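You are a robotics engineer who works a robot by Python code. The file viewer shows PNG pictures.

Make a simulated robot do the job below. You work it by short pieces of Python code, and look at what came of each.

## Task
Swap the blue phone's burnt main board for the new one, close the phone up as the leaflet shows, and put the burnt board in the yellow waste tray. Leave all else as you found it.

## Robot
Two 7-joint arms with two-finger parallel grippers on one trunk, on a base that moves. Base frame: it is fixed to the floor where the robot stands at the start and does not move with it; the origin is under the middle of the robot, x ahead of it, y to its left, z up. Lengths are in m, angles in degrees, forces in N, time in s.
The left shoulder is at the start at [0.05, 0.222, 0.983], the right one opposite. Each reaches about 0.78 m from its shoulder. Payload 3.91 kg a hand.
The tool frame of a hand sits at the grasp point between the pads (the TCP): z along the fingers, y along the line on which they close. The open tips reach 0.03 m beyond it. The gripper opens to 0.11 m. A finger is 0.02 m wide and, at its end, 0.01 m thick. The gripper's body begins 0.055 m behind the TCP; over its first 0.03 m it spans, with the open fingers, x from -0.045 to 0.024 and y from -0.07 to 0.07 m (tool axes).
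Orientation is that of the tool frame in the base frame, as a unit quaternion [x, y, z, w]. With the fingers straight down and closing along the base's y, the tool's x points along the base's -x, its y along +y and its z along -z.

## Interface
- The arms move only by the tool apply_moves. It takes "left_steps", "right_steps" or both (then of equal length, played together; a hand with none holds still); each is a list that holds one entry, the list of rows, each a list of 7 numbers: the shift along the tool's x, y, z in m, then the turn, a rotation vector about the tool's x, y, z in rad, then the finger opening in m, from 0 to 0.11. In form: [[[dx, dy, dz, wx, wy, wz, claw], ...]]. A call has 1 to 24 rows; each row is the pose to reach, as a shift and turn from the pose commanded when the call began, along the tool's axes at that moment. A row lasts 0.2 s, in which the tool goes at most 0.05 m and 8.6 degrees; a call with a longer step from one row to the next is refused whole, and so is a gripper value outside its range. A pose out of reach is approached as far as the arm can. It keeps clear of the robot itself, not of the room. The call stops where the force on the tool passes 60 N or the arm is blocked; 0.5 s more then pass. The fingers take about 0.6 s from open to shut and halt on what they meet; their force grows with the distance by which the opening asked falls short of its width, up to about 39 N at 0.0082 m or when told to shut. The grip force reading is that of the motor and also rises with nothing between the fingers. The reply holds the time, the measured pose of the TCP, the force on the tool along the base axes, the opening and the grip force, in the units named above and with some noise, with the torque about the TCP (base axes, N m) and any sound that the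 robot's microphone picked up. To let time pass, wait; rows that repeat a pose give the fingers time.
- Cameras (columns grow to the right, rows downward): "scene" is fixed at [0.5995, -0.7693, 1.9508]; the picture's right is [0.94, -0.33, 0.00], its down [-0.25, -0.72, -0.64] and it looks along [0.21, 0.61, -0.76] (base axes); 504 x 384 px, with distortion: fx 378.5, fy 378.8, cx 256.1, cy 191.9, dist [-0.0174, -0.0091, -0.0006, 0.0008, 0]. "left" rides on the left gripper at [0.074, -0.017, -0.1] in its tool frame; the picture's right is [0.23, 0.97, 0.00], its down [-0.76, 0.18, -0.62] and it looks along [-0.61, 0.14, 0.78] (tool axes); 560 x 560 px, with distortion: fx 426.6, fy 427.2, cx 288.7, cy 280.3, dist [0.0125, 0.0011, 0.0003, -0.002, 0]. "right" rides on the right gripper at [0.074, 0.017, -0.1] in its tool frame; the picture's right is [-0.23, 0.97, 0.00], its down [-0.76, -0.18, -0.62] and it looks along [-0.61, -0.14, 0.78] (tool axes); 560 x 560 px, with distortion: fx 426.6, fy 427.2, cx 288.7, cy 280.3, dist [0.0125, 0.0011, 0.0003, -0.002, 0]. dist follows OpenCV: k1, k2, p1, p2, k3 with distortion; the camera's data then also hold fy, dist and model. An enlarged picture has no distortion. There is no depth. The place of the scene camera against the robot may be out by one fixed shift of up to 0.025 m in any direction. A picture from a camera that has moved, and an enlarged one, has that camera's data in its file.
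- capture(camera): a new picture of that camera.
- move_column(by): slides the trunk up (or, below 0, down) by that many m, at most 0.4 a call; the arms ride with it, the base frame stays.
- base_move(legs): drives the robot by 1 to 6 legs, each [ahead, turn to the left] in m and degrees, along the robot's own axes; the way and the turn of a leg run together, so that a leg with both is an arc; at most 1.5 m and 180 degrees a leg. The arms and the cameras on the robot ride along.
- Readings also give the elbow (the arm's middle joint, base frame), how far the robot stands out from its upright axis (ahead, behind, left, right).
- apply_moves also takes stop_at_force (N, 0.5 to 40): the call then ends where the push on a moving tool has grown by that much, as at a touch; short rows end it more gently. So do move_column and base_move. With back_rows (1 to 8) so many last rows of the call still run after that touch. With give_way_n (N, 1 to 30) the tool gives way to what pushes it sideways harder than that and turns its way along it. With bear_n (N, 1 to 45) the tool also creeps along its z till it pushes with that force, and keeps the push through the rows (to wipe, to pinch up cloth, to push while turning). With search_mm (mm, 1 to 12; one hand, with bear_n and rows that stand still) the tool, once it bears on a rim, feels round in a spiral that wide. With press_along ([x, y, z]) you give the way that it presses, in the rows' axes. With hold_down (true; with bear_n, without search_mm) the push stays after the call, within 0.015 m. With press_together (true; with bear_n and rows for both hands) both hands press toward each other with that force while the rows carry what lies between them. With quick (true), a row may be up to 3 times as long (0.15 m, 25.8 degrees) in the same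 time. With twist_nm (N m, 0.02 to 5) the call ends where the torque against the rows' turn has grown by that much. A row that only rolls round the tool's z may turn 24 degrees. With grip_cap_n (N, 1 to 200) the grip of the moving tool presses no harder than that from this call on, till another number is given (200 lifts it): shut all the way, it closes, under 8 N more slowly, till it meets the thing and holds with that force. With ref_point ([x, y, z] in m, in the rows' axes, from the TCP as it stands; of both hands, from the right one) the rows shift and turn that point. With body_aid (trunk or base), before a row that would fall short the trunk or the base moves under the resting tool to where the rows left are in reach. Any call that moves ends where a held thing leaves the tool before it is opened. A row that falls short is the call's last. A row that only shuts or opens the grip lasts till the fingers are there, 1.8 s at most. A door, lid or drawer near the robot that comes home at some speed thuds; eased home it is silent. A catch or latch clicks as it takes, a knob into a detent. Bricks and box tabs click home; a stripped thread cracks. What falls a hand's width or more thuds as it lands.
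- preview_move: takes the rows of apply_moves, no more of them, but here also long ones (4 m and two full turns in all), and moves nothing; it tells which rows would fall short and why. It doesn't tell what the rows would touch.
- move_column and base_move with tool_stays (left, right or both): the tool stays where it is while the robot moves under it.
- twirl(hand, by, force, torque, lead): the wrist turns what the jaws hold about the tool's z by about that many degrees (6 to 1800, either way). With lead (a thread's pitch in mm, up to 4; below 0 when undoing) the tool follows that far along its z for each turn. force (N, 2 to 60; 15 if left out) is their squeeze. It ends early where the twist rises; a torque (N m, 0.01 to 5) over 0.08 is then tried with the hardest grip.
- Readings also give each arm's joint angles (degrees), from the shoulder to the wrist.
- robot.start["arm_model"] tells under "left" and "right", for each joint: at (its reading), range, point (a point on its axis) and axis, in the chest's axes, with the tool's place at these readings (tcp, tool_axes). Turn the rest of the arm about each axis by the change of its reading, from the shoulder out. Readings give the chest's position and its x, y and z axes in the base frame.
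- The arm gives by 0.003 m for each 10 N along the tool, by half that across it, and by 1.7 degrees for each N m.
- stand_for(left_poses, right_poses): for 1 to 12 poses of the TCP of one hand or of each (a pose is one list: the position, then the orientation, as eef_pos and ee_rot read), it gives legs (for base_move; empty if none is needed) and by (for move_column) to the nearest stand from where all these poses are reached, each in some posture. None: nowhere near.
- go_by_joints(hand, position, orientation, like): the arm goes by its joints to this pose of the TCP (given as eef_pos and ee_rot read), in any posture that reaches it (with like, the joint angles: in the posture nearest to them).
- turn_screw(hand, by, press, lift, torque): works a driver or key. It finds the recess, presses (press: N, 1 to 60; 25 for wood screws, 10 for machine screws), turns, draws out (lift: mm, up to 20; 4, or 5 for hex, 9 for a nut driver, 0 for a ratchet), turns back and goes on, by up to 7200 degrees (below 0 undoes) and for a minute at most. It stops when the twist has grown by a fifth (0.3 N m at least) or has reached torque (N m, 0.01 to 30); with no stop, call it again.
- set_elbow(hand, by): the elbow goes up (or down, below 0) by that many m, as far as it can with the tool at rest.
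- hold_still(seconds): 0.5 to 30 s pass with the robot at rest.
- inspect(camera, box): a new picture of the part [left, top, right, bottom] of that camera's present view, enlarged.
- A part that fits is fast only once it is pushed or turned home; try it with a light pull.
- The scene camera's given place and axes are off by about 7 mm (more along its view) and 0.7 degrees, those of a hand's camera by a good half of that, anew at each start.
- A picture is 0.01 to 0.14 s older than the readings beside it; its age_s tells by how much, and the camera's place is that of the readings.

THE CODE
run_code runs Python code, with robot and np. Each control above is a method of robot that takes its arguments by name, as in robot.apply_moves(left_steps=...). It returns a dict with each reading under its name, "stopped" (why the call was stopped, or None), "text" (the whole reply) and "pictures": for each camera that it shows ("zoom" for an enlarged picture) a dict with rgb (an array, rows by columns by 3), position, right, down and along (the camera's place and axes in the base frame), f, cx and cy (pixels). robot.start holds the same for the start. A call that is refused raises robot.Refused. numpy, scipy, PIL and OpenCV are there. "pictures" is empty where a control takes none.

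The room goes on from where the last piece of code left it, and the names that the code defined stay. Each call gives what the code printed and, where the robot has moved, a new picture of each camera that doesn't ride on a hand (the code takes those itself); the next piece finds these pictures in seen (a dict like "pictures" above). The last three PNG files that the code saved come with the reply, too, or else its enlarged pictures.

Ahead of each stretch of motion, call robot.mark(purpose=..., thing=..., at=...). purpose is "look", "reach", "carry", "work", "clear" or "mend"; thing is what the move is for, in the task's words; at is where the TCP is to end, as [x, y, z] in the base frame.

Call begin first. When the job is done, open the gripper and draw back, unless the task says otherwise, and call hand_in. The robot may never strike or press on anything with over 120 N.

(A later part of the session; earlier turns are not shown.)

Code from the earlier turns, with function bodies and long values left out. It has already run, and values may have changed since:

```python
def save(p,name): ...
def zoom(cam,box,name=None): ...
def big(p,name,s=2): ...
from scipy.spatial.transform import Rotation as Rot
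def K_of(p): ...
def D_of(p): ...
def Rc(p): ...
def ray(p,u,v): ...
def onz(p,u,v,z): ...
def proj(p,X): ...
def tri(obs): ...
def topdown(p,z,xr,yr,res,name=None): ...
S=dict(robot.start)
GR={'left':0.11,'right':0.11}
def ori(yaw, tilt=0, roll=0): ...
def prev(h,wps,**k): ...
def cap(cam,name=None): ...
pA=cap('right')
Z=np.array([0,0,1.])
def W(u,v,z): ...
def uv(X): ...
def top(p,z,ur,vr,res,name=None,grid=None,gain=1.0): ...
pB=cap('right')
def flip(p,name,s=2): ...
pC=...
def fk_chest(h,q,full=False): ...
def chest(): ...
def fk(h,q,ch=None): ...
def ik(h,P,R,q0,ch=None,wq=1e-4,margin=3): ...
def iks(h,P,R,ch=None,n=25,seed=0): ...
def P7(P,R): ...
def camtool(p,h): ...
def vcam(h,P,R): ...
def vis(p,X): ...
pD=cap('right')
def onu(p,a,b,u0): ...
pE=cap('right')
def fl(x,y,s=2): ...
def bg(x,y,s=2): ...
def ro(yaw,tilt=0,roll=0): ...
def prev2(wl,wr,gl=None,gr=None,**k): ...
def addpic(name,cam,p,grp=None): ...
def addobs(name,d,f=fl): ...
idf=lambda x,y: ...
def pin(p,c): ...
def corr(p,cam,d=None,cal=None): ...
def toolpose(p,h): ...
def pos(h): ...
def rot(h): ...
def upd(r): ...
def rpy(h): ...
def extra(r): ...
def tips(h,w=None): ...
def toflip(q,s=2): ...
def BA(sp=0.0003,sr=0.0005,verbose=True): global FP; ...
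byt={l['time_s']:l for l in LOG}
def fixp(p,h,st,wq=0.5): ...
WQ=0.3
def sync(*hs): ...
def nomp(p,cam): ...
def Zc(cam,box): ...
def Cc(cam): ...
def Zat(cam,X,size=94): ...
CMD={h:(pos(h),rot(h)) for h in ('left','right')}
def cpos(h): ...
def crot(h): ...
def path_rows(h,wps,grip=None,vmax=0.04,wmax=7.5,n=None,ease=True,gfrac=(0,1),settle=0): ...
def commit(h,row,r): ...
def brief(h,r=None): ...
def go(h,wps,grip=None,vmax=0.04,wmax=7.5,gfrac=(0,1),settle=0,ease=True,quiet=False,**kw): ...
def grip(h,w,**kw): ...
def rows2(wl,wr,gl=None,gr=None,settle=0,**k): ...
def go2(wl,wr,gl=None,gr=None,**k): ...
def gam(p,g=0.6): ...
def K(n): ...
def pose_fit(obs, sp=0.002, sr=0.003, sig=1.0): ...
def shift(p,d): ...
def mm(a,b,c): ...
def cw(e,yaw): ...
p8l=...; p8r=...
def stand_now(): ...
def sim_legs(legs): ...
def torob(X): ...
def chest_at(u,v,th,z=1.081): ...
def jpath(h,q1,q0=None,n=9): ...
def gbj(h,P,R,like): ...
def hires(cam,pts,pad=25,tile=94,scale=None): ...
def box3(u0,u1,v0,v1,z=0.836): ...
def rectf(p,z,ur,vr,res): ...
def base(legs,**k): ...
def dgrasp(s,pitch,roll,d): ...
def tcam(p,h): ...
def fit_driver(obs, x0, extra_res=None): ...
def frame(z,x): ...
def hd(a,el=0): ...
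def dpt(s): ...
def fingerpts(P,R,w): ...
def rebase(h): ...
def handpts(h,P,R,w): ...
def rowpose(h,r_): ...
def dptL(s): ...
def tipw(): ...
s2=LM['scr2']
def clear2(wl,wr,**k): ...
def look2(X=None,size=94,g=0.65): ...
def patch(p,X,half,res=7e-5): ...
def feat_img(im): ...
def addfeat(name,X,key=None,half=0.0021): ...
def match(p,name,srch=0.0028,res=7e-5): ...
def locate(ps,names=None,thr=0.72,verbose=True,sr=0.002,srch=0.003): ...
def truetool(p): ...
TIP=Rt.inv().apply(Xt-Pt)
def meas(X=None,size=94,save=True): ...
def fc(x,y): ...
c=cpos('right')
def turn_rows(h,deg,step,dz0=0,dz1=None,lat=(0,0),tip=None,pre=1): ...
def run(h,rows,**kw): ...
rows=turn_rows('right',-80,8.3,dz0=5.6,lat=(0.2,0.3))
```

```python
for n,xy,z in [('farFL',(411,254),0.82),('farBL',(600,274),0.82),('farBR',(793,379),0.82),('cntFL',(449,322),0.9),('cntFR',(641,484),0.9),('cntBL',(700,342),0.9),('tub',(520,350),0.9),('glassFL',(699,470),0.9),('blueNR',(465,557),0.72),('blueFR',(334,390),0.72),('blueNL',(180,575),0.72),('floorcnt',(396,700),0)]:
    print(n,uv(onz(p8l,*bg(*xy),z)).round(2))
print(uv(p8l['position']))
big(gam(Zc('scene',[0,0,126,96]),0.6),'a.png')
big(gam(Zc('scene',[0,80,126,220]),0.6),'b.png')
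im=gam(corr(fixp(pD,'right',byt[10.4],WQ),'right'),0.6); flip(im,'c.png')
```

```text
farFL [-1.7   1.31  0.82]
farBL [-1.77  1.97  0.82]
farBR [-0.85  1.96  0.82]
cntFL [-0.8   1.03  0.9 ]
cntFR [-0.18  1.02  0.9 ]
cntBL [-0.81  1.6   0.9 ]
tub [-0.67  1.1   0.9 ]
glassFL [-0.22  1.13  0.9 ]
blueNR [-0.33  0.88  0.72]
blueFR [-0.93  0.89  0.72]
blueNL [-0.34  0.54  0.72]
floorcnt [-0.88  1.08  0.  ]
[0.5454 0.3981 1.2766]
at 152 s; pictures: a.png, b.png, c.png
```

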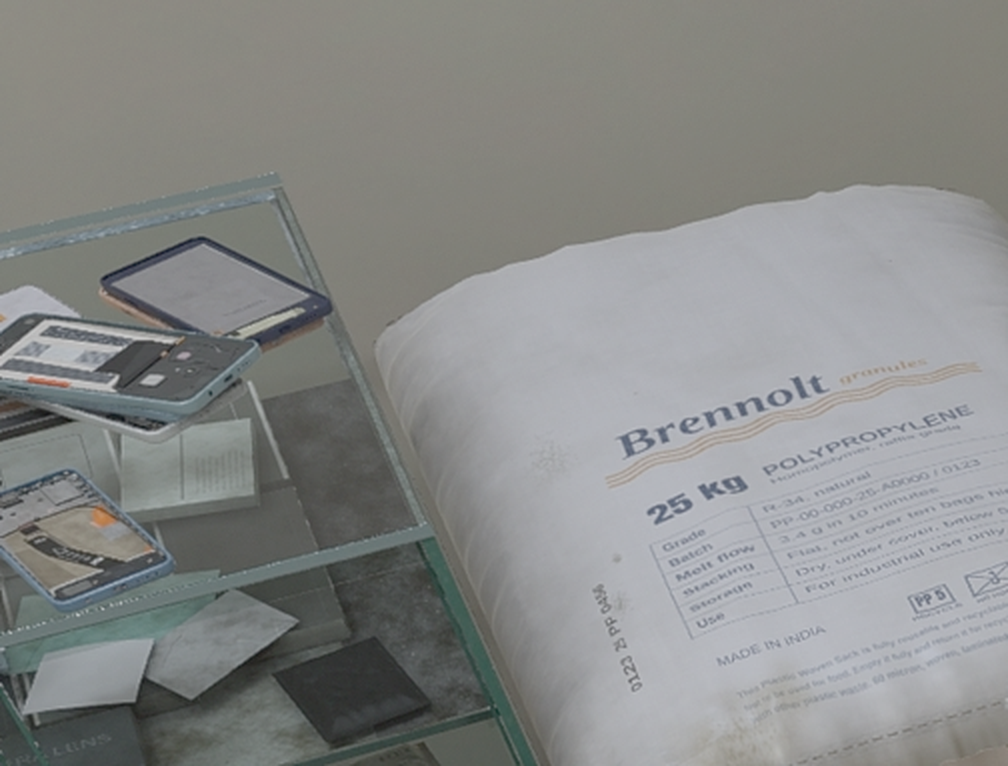

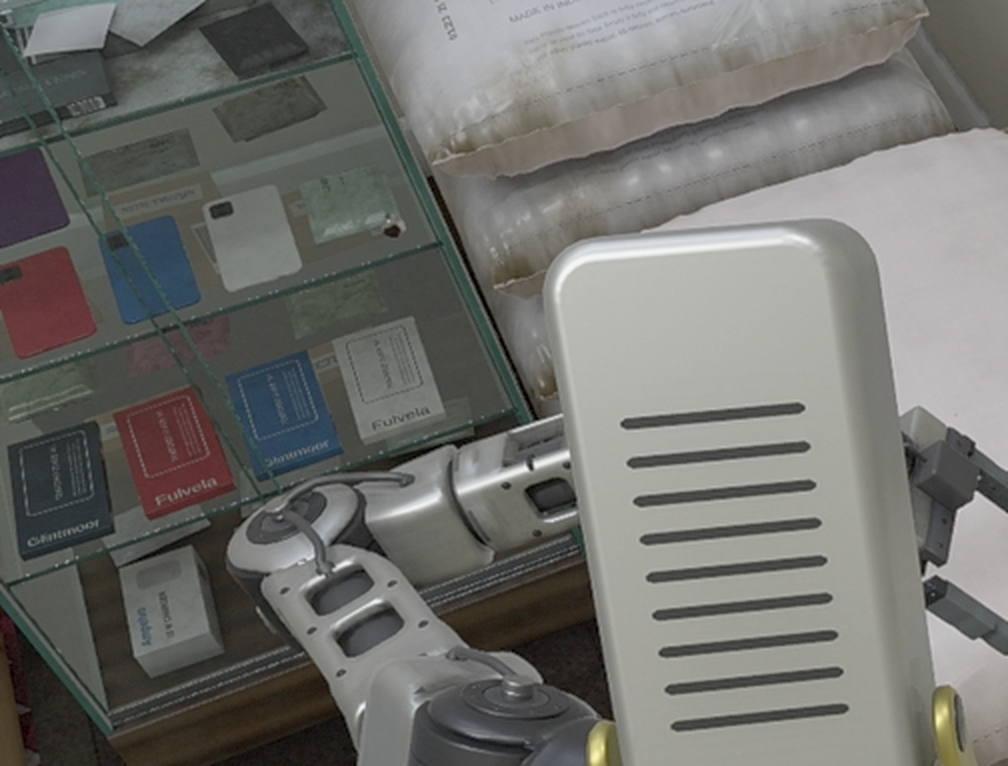

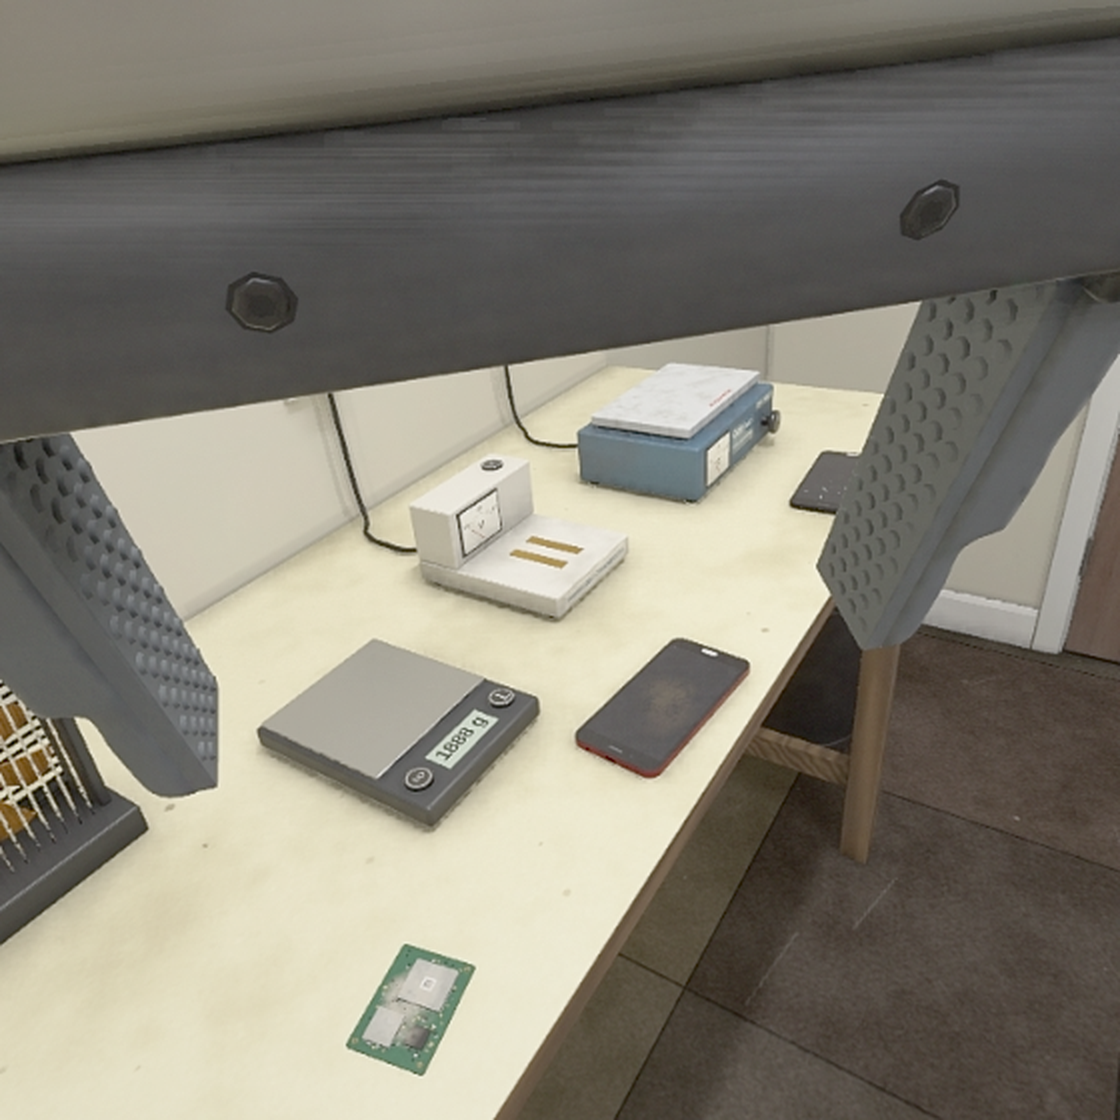

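```python
p=robot.capture(camera='scene')
from PIL import Image
im=Image.fromarray(p['pictures']['scene']['rgb']).resize((1512,1152),Image.LANCZOS); im.save('s.png')
print(p['text'][:1500])
pl=robot.capture(camera='left'); Image.fromarray(pl['pictures']['left']['rgb']).resize((1120,1120),Image.LANCZOS).rotate(180).save('l.png')
pr=robot.capture(camera='right'); Image.fromarray(pr['pictures']['right']['rgb']).resize((1120,1120),Image.LANCZOS).rotate(180).save('r.png')
```

```text
taken
at 152 s; pictures: s.png, l.png, r.png
```

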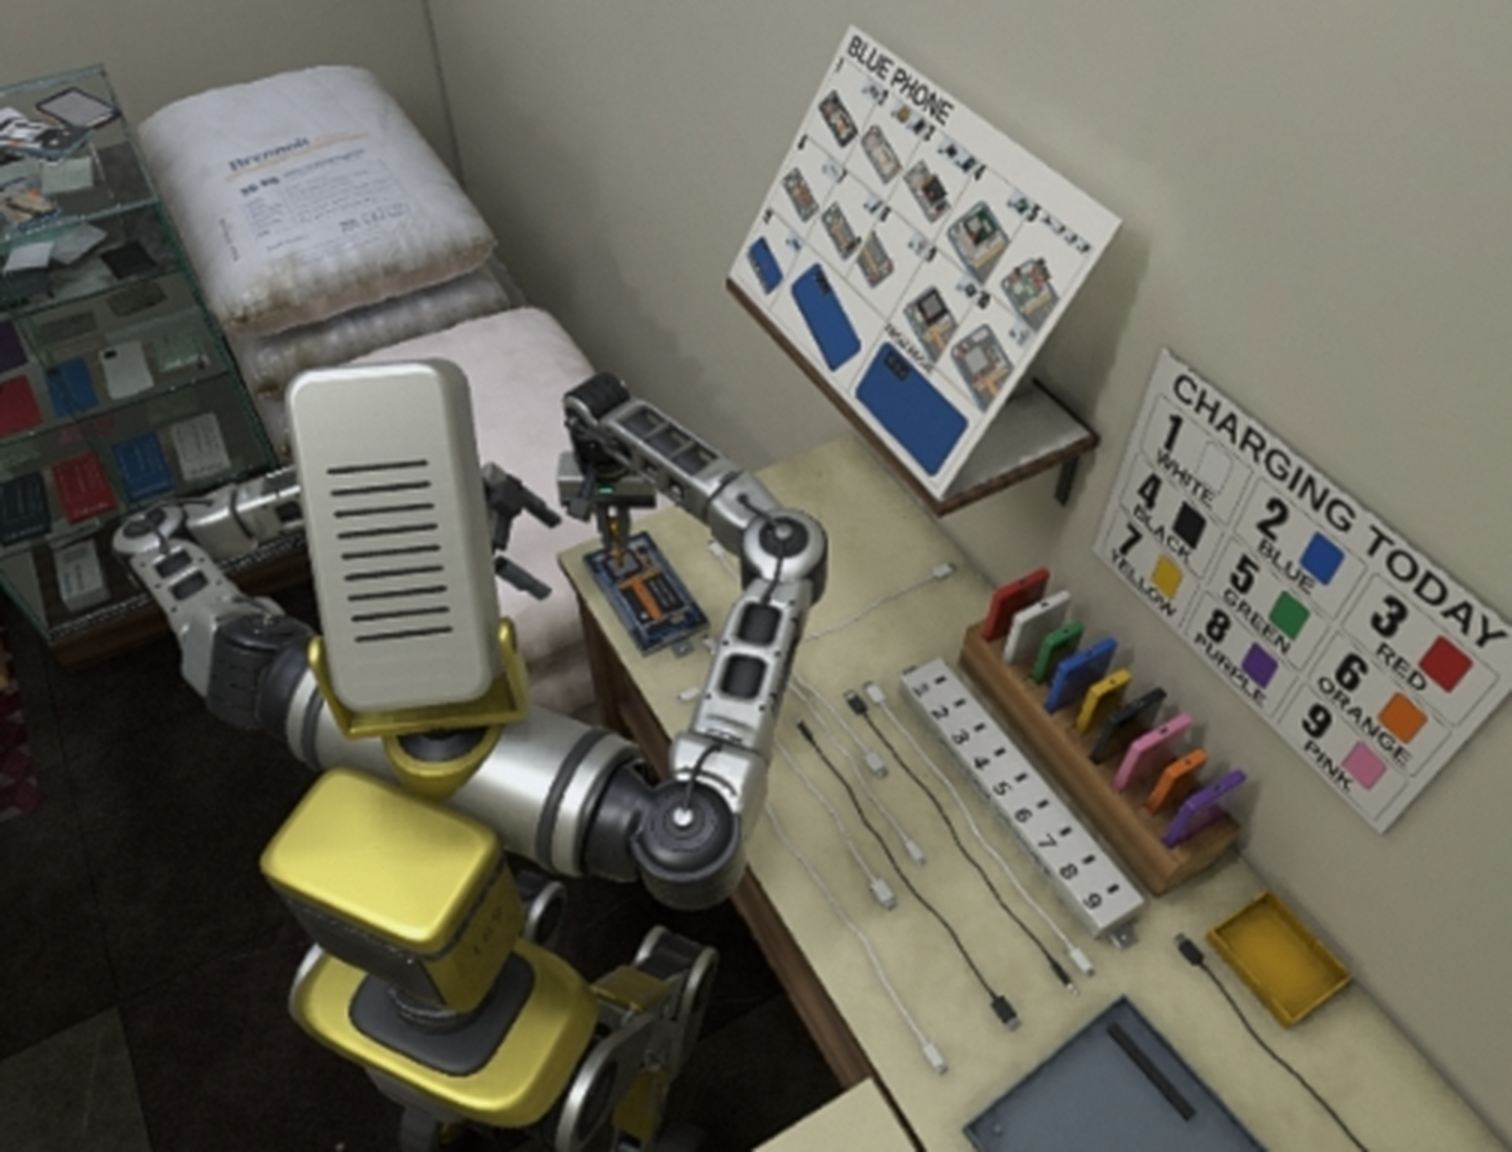

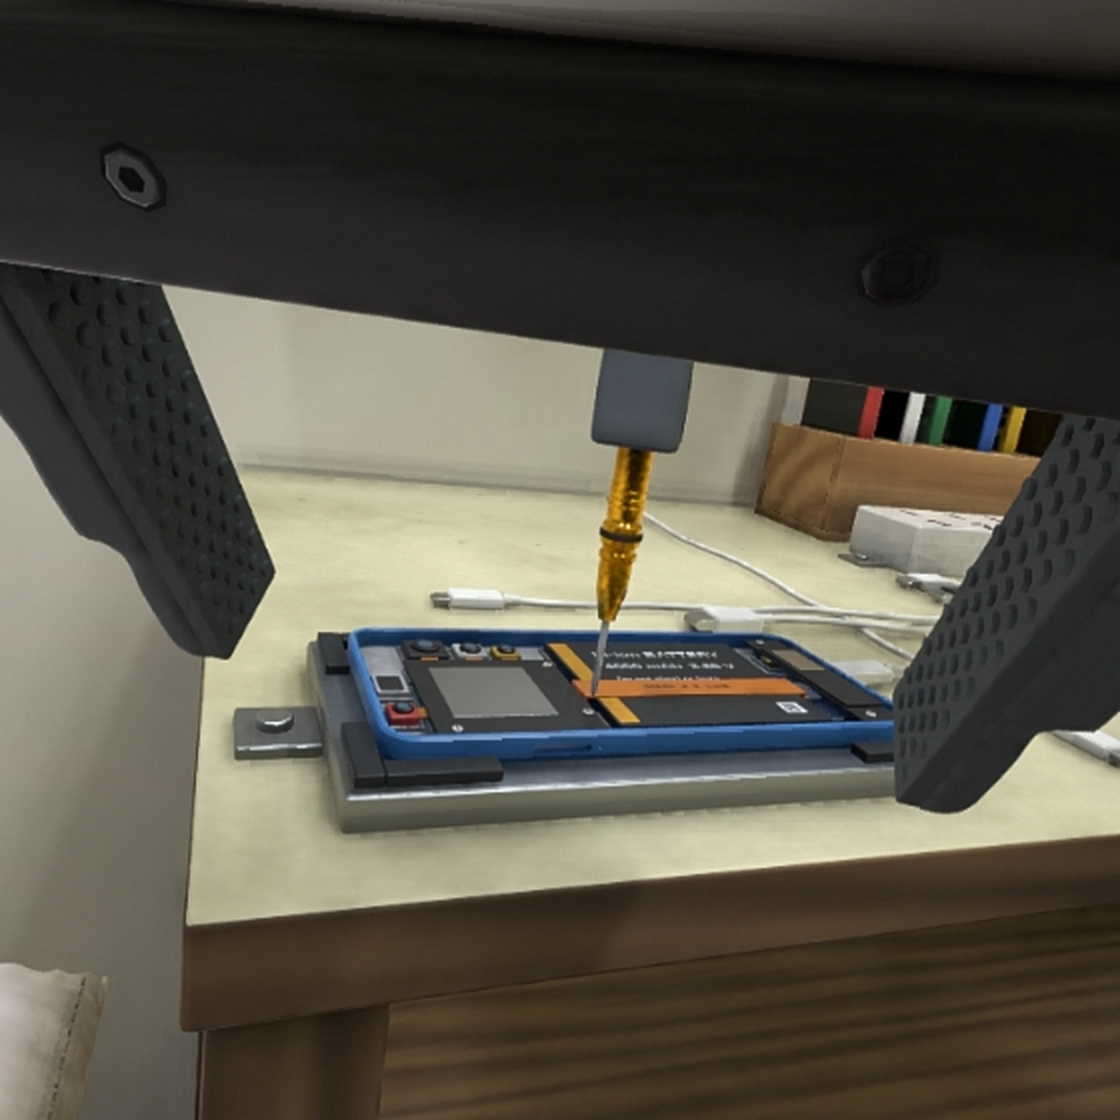

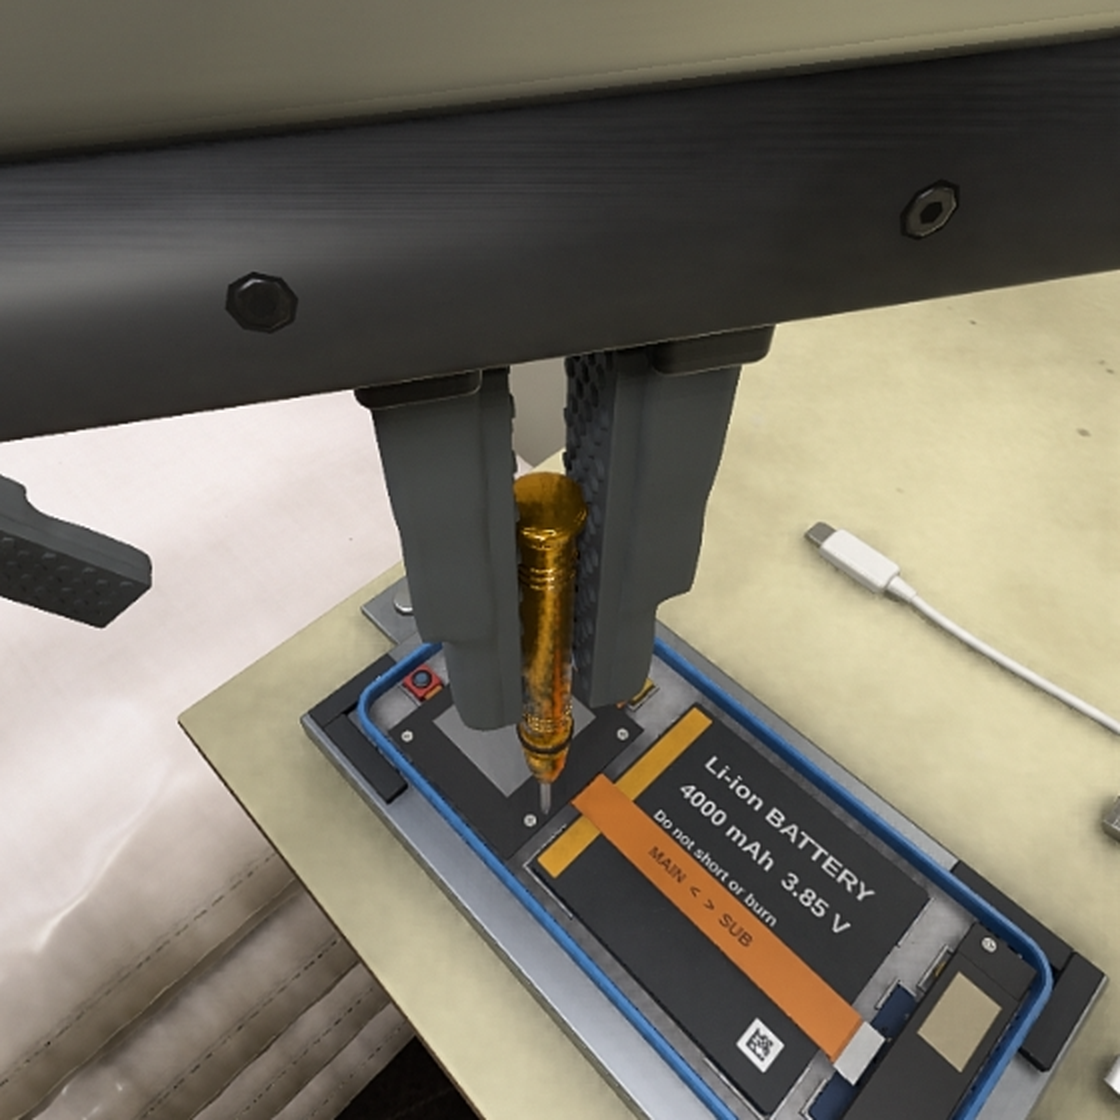

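```python
import os,glob
def ispic(x): return isinstance(x,dict) and 'rgb' in x
names=[]
for k,v in list(globals().items()):
    if ispic(v):
        names.append((k,v['rgb'].shape,np.round(uv(np.array(v['position'])),2).tolist(),np.round(uv(np.array(v['along'])),2).tolist(),round(v['f'])))
    elif isinstance(v,(list,tuple)) and len(v) and ispic(v[0]):
        names.append((k,'list',len(v)))
    elif isinstance(v,dict) and len(v) and all(ispic(x) for x in v.values()):
        names.append((k,'dict',list(v.keys())))
for n in names: print(n)
print(sorted(glob.glob('*.png')))
```

```text
('seen', 'dict', ['scene'])
('z1', (383, 504, 3), [0.45, -0.86, 1.95], [0.32, 0.56, -0.76], 2261)
('z2', (383, 504, 3), [0.45, -0.86, 1.95], [0.32, 0.56, -0.76], 964)
('z3', (383, 504, 3), [0.45, -0.86, 1.95], [0.32, 0.56, -0.76], 1029)
('zr', (560, 560, 3), [0.39, -0.15, 1.16], [0.57, -0.25, -0.78], 1496)
('ps', (384, 504, 3), [0.45, -0.86, 1.95], [0.32, 0.56, -0.76], 378)
('pA', (560, 560, 3), [0.35, -0.3, 1.25], [0.41, -0.76, -0.5], 427)
('zA', (560, 560, 3), [0.35, -0.3, 1.25], [0.41, -0.76, -0.5], 1327)
('zd', (383, 504, 3), [0.45, -0.86, 1.95], [0.32, 0.56, -0.76], 2179)
('pB', (560, 560, 3), [0.32, -0.33, 1.25], [-0.2, -0.84, -0.5], 427)
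('pC', (560, 560, 3), [0.37, -0.39, 1.27], [-0.63, -0.4, -0.67], 427)
('zz', (383, 504, 3), [0.45, -0.86, 1.95], [0.32, 0.56, -0.76], 918)
('pD', (560, 560, 3), [0.03, -0.46, 1.24], [-0.7, -0.52, -0.5], 427)
('pE', (560, 560, 3), [0.86, -0.34, 1.34], [0.29, -0.82, -0.49], 427)
('pF', (560, 560, 3), [0.57, 0.06, 1.24], [0.51, 0.36, -0.78], 427)
('zF', (560, 560, 3), [0.57, 0.06, 1.24], [0.51, 0.36, -0.78], 1002)
('zE', (560, 560, 3), [0.86, -0.34, 1.34], [0.29, -0.82, -0.49], 1200)
('zE2', (560, 560, 3), [0.86, -0.34, 1.34], [0.29, -0.82, -0.49], 1837)
('zS', (383, 504, 3), [0.45, -0.86, 1.95], [0.32, 0.56, -0.76], 2261)
('p1r', (560, 560, 3), [0.78, 0.11, 1.07], [-0.15, -0.61, -0.78], 427)
('p1l', (560, 560, 3), [0.57, 0.31, 1.03], [0.52, -0.67, -0.53], 427)
('z1l', (560, 560, 3), [0.57, 0.31, 1.03], [0.52, -0.67, -0.53], 1139)
('z1l2', (560, 560, 3), [0.57, 0.31, 1.03], [0.52, -0.67, -0.53], 2567)
('z1r', (560, 560, 3), [0.78, 0.11, 1.07], [-0.15, -0.61, -0.78], 797)
('fr1', (560, 560, 3), [0.78, 0.11, 1.07], [-0.15, -0.61, -0.78], 2392)
('fr2', (560, 560, 3), [0.78, 0.11, 1.07], [-0.15, -0.61, -0.78], 2398)
('fl1', (560, 560, 3), [0.57, 0.31, 1.03], [0.52, -0.67, -0.53], 2392)
('fl2', (560, 560, 3), [0.57, 0.31, 1.03], [0.52, -0.67, -0.53], 2400)
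('zT', (383, 504, 3), [0.45, -0.86, 1.95], [0.32, 0.56, -0.76], 2218)
('z2l', (560, 560, 3), [0.57, 0.31, 1.03], [0.52, -0.67, -0.53], 1407)
('p2r', (560, 560, 3), [0.79, 0.09, 0.97], [-0.14, -0.6, -0.79], 427)
('z2r', (560, 560, 3), [0.79, 0.09, 0.97], [-0.14, -0.6, -0.79], 1494)
('z3l', (560, 560, 3), [0.57, 0.31, 1.02], [0.52, -0.67, -0.52], 1408)
('za', (560, 560, 3), [0.57, 0.31, 1.02], [0.52, -0.67, -0.52], 1260)
('zb_', (560, 560, 3), [0.57, 0.31, 1.02], [0.52, -0.67, -0.52], 2547)
('raw', (560, 560, 3), [0.79, 0.09, 0.97], [-0.14, -0.61, -0.78], 427)
('p4r', (560, 560, 3), [0.8, 0.09, 0.97], [-0.15, -0.62, -0.77], 427)
('z4r', (560, 560, 3), [0.8, 0.09, 0.97], [-0.15, -0.62, -0.77], 1200)
('z4r2', (560, 560, 3), [0.8, 0.09, 0.97], [-0.15, -0.62, -0.77], 1195)
('pp', (560, 560, 3), [0.79, 0.11, 1.07], [-0.15, -0.61, -0.78], 797)
('p5r', (560, 560, 3), [0.8, 0.09, 0.96], [-0.14, -0.62, -0.77], 427)
('p6r', (560, 560, 3), [0.68, -0.88, 0.97], [-0.6, 0.14, -0.78], 427)
('z6l', (560, 560, 3), [0.57, 0.31, 1.02], [0.52, -0.67, -0.52], 1593)
('z6s', (383, 504, 3), [0.45, -0.86, 1.97], [0.32, 0.55, -0.77], 2261)
('z7', (560, 560, 3), [0.68, -0.88, 0.95], [-0.6, 0.14, -0.78], 1706)
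('z6a', (560, 560, 3), [0.57, 0.31, 1.02], [0.52, -0.67, -0.52], 2541)
('z6b', (560, 560, 3), [0.57, 0.31, 1.02], [0.52, -0.67, -0.52], 2545)
('L6', (560, 560, 3), [0.57, 0.31, 1.02], [0.52, -0.67, -0.52], 1593)
('S6', (383, 504, 3), [0.45, -0.86, 1.97], [0.32, 0.55, -0.77], 2261)
('p8l', (560, 560, 3), [0.55, 0.4, 1.28], [-0.7, 0.54, -0.46], 427)
('p8r', (560, 560, 3), [0.93, -0.66, 1.07], [0.33, -0.53, -0.78], 427)
('z8a', (560, 560, 3), [0.55, 0.4, 1.28], [-0.7, 0.54, -0.46], 2541)
('z8b', (560, 560, 3), [0.55, 0.4, 1.28], [-0.7, 0.54, -0.46], 1497)
('z8c', (560, 560, 3), [0.93, -0.66, 1.07], [0.33, -0.53, -0.78], 2541)
('zE2c', (560, 560, 3), [0.86, -0.33, 1.34], [0.29, -0.82, -0.49], 1837)
('zdc', (383, 504, 3), [0.45, -0.86, 1.97], [0.32, 0.55, -0.77], 2179)
('z8c_', (560, 560, 3), [0.93, -0.67, 1.08], [0.33, -0.53, -0.78], 2541)
('p8r_', (560, 560, 3), [0.93, -0.67, 1.08], [0.33, -0.53, -0.78], 427)
('zz2', (383, 504, 3), [0.45, -0.86, 1.97], [0.32, 0.55, -0.77], 868)
('pp1l', (560, 560, 3), [0.57, 0.31, 1.02], [0.52, -0.67, -0.52], 427)
('pp1r', (560, 560, 3), [0.79, 0.11, 1.07], [-0.15, -0.61, -0.78], 427)
('pFc', (560, 560, 3), [0.57, 0.07, 1.23], [0.51, 0.36, -0.78], 427)
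('p9a', (560, 560, 3), [0.69, 0.1, 1.09], [0.49, 0.15, -0.86], 801)
('p9', (560, 560, 3), [0.7, 0.03, 1.0], [0.6, 0.14, -0.78], 427)
('z9', (560, 560, 3), [0.7, 0.03, 1.0], [0.6, 0.14, -0.78], 1138)
('H9', (1756, 3001, 3), [0.7, 0.03, 1.0], [0.6, 0.14, -0.78], 2548)
('p10', (560, 560, 3), [0.66, 0.03, 1.0], [0.55, 0.29, -0.78], 427)
('p10r', (560, 560, 3), [0.93, -0.5, 1.1], [-0.09, -0.62, -0.78], 427)
('p11', (560, 560, 3), [1.09, -0.77, 0.91], [0.21, -0.94, -0.27], 427)
('z11', (560, 560, 3), [1.09, -0.77, 0.91], [0.21, -0.94, -0.27], 726)
('z12', (560, 560, 3), [1.09, -0.77, 0.89], [0.21, -0.94, -0.27], 1196)
('p13', (560, 560, 3), [1.08, -0.77, 0.92], [0.21, -0.94, -0.27], 427)
('z13', (560, 560, 3), [1.08, -0.77, 0.92], [0.21, -0.94, -0.27], 1197)
('z13s', (383, 504, 3), [0.44, -0.86, 1.96], [0.33, 0.55, -0.77], 1841)
('p14l', (560, 560, 3), [0.7, -0.02, 1.02], [0.88, -0.45, -0.14], 427)
('p14r', (560, 560, 3), [0.75, -0.21, 1.06], [0.83, 0.48, -0.29], 427)
('z15', (560, 560, 3), [0.71, -0.06, 1.02], [0.89, -0.44, -0.15], 798)
('p15r', (560, 560, 3), [0.75, -0.21, 1.06], [0.83, 0.48, -0.29], 427)
('z16', (560, 560, 3), [0.72, -0.06, 1.02], [0.89, -0.44, -0.15], 599)
('p16r', (560, 560, 3), [0.75, -0.21, 1.06], [0.83, 0.48, -0.29], 427)
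('p17r', (560, 560, 3), [0.72, -0.18, 1.14], [0.61, 0.14, -0.78], 427)
('z17', (560, 560, 3), [0.76, -0.04, 0.91], [0.47, -0.62, 0.63], 599)
('z18', (560, 560, 3), [0.75, -0.16, 1.12], [0.61, 0.13, -0.78], 798)
('z18l', (560, 560, 3), [0.76, -0.04, 0.91], [0.47, -0.63, 0.62], 1196)
('z18l2', (560, 560, 3), [0.76, -0.04, 0.91], [0.47, -0.63, 0.62], 599)
('z19', (560, 560, 3), [0.75, -0.16, 1.12], [0.61, 0.13, -0.78], 798)
('p19l', (560, 560, 3), [0.76, -0.04, 0.91], [0.47, -0.62, 0.62], 427)
('z20', (560, 560, 3), [0.76, -0.04, 0.91], [0.47, -0.62, 0.62], 2545)
('a21', (560, 560, 3), [0.56, 0.13, 0.93], [0.9, -0.35, -0.24], 2543)
('b21', (560, 560, 3), [0.68, 0.05, 1.04], [0.61, -0.14, -0.78], 2541)
('KEY', (1756, 3001, 3), [0.7, 0.03, 1.0], [0.6, 0.14, -0.79], 2548)
('b21w', (560, 560, 3), [0.68, 0.05, 1.04], [0.61, -0.14, -0.78], 1087)
('a21w', (560, 560, 3), [0.56, 0.13, 0.93], [0.9, -0.35, -0.24], 1494)
('a21_', (560, 560, 3), [0.56, 0.13, 0.93], [0.9, -0.35, -0.24], 2543)
('_', (560, 560, 3), [0.68, 0.05, 1.04], [0.61, -0.14, -0.78], 1087)
('b21_', (560, 560, 3), [0.68, 0.05, 1.04], [0.61, -0.14, -0.78], 2541)
('a22', (560, 560, 3), [0.56, 0.13, 0.93], [0.9, -0.35, -0.24], 2543)
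('b22', (560, 560, 3), [0.68, 0.05, 1.04], [0.61, -0.14, -0.78], 2543)
('a23', (560, 560, 3), [0.56, 0.13, 0.93], [0.9, -0.35, -0.24], 2543)
('b23', (560, 560, 3), [0.68, 0.05, 1.04], [0.61, -0.14, -0.78], 2543)
('a24', (560, 560, 3), [0.56, 0.13, 0.93], [0.9, -0.35, -0.24], 2543)
('b24', (560, 560, 3), [0.72, -0.04, 1.04], [0.24, 0.58, -0.78], 2541)
('a25', (560, 560, 3), [0.56, 0.13, 0.93], [0.9, -0.35, -0.24], 2543)
('b25', (560, 560, 3), [0.68, 0.05, 1.04], [0.61, -0.14, -0.78], 2543)
('a26', (560, 560, 3), [0.56, 0.13, 0.93], [0.9, -0.35, -0.24], 2543)
('b26', (560, 560, 3), [0.7, -0.02, 1.04], [0.43, 0.45, -0.79], 2541)
['a.png', 'b.png', 'c.png', 'l.png', 'leaf.png', 'r.png', 's.png']
at 152 s; pictures: none, as the robot has not moved
```

```python
def show(p,name,k=2,rot=180,g=1.0):
    a=p['rgb'].astype(float)/255
    a=(np.clip(a,0,1)**g*255).astype(np.uint8)
    im=Image.fromarray(a).resize((int(a.shape[1]*k),int(a.shape[0]*k)),Image.LANCZOS).rotate(rot); im.save(name)
show(pE,'a.png',2.4,g=0.8); show(p8r,'b.png',2.4,g=0.8); show(pA,'c.png',2.4,g=0.8)
```

```text
at 152 s; pictures: a.png, b.png, c.png
```

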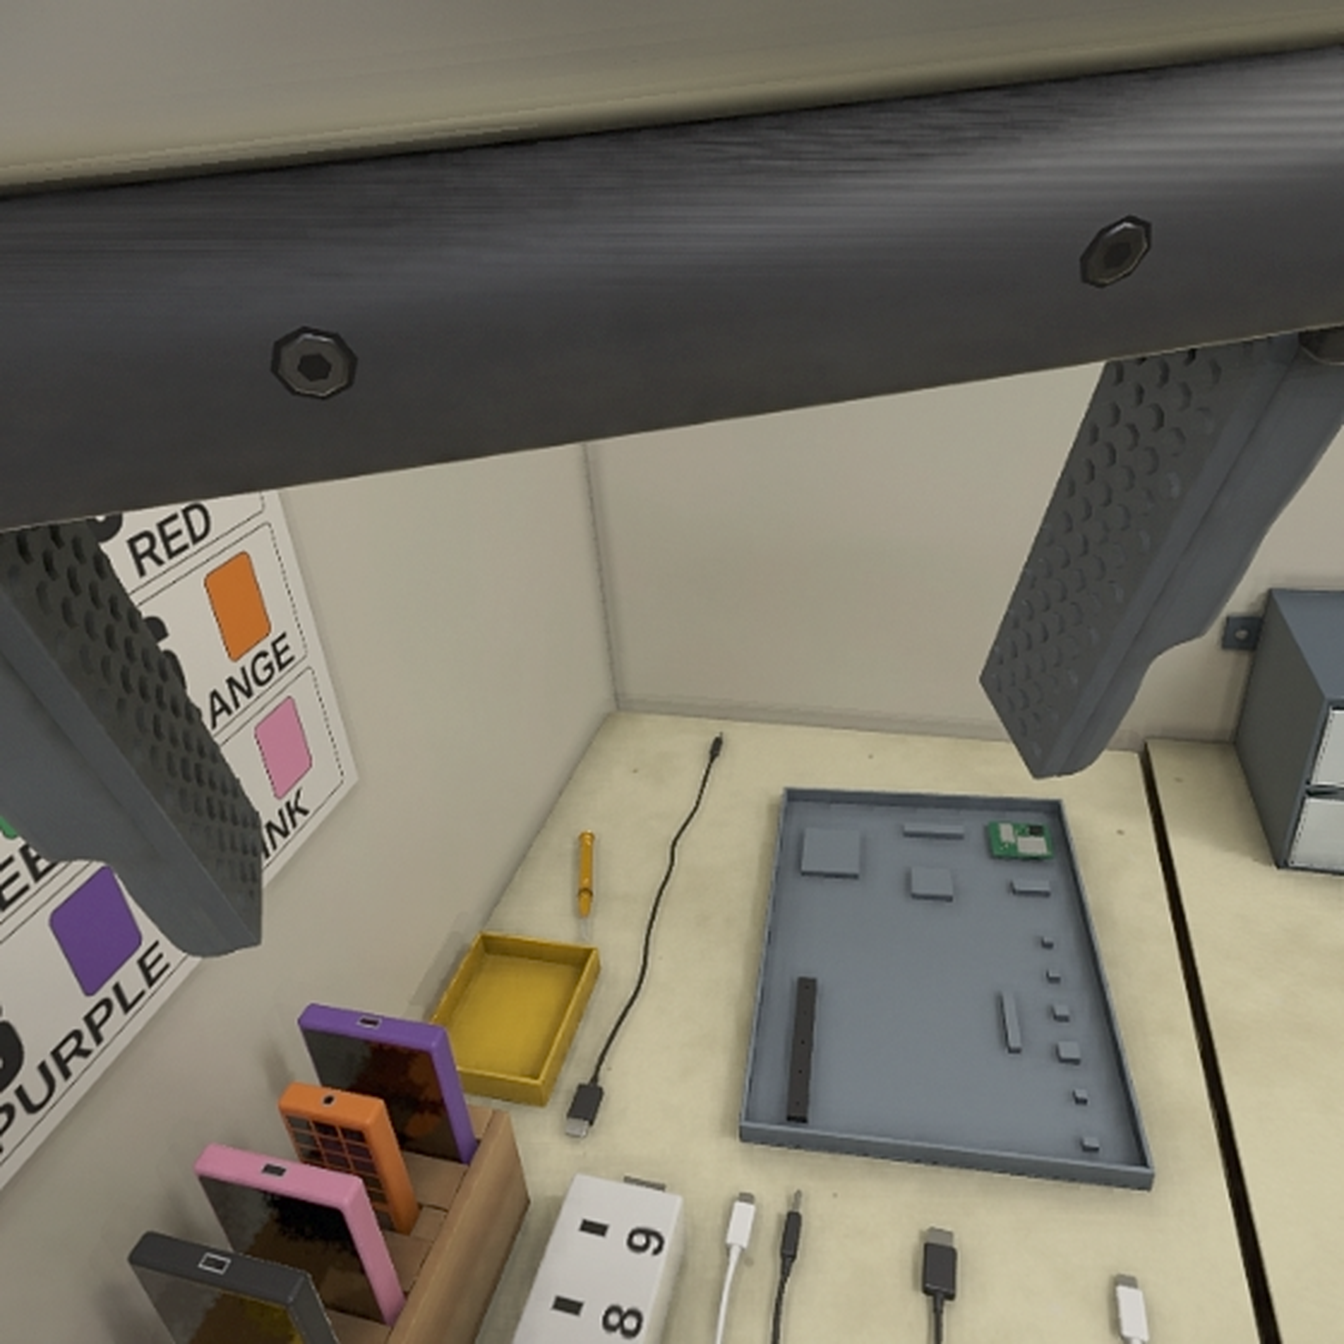

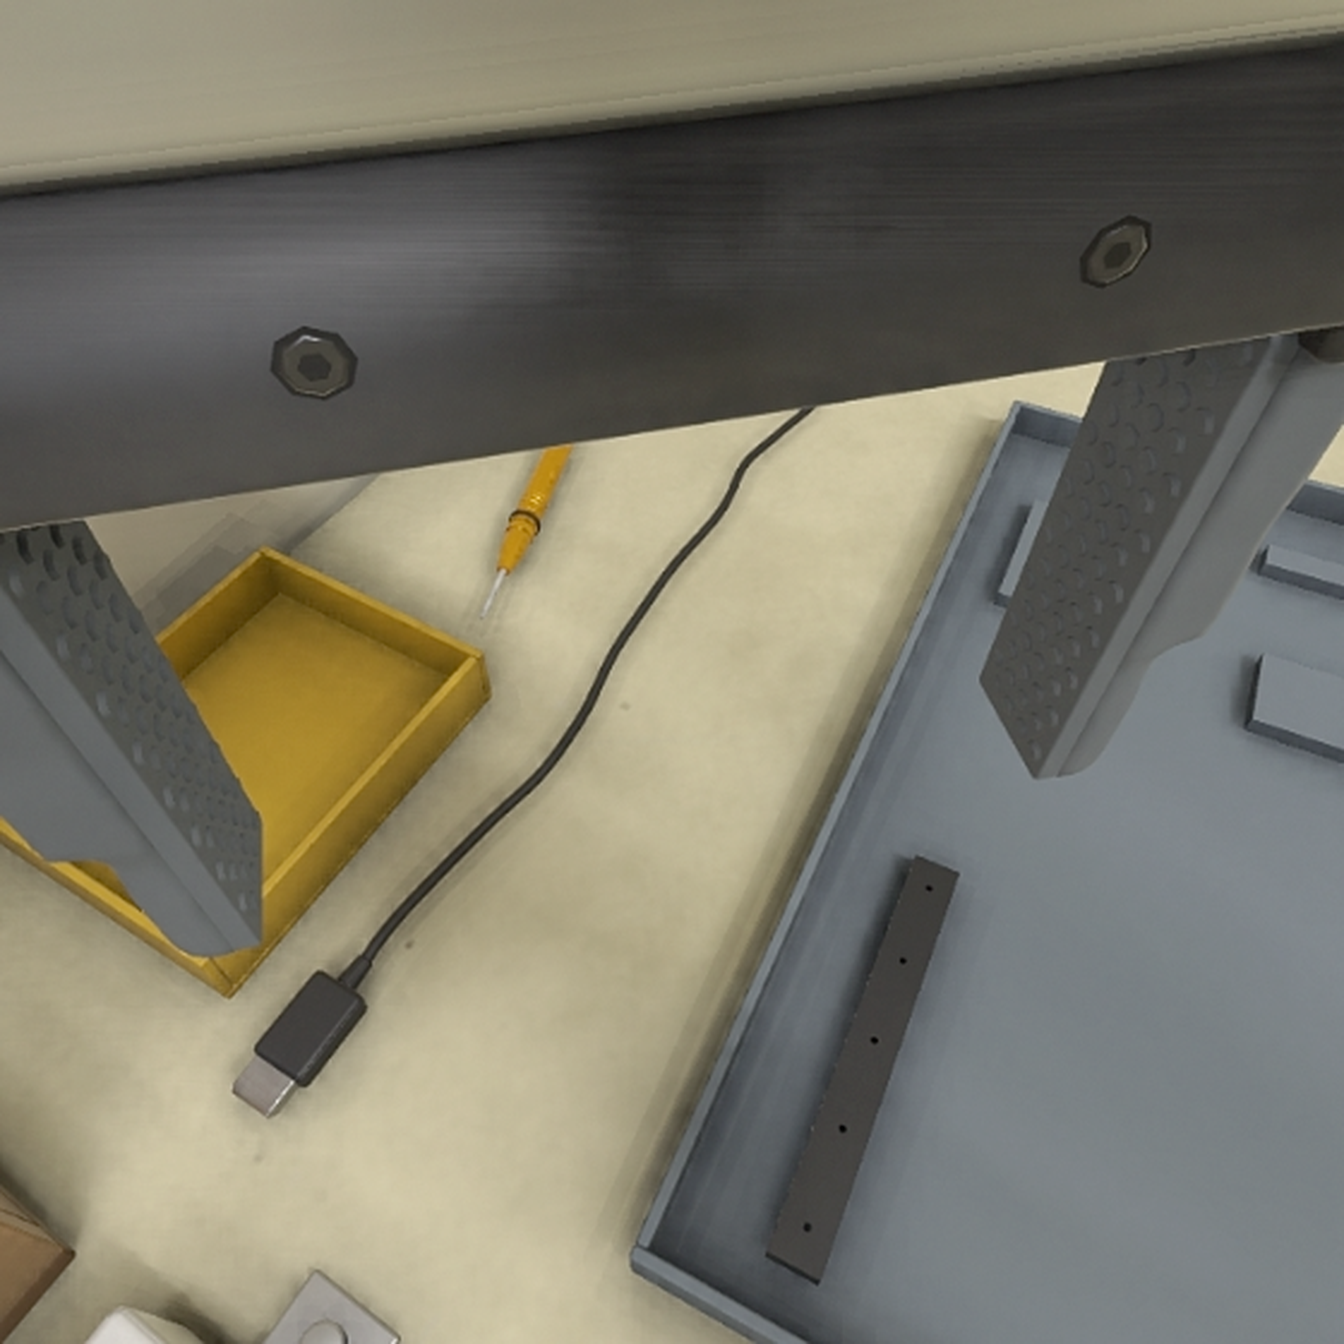

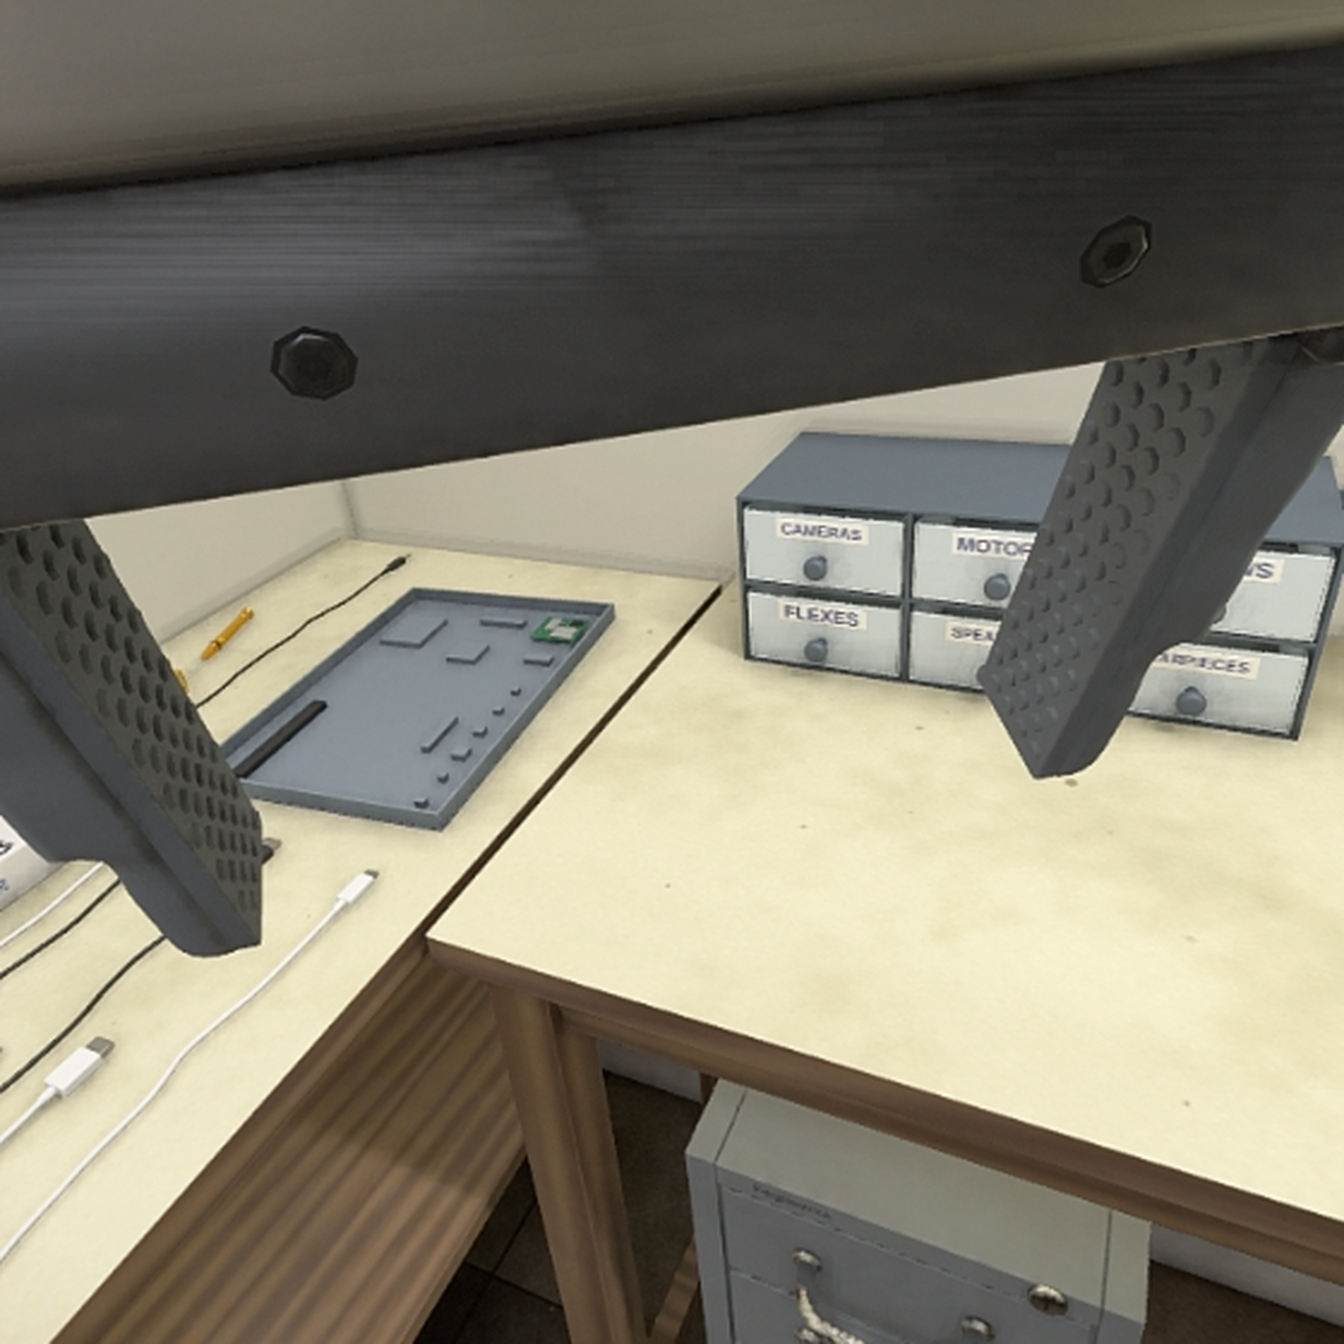

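```python
show(pB,'a.png',2.4,g=0.8); show(pC,'b.png',2.4,g=0.7); show(pD,'c.png',2.4,g=0.8)
```

```text
at 152 s; pictures: a.png, b.png, c.png
```

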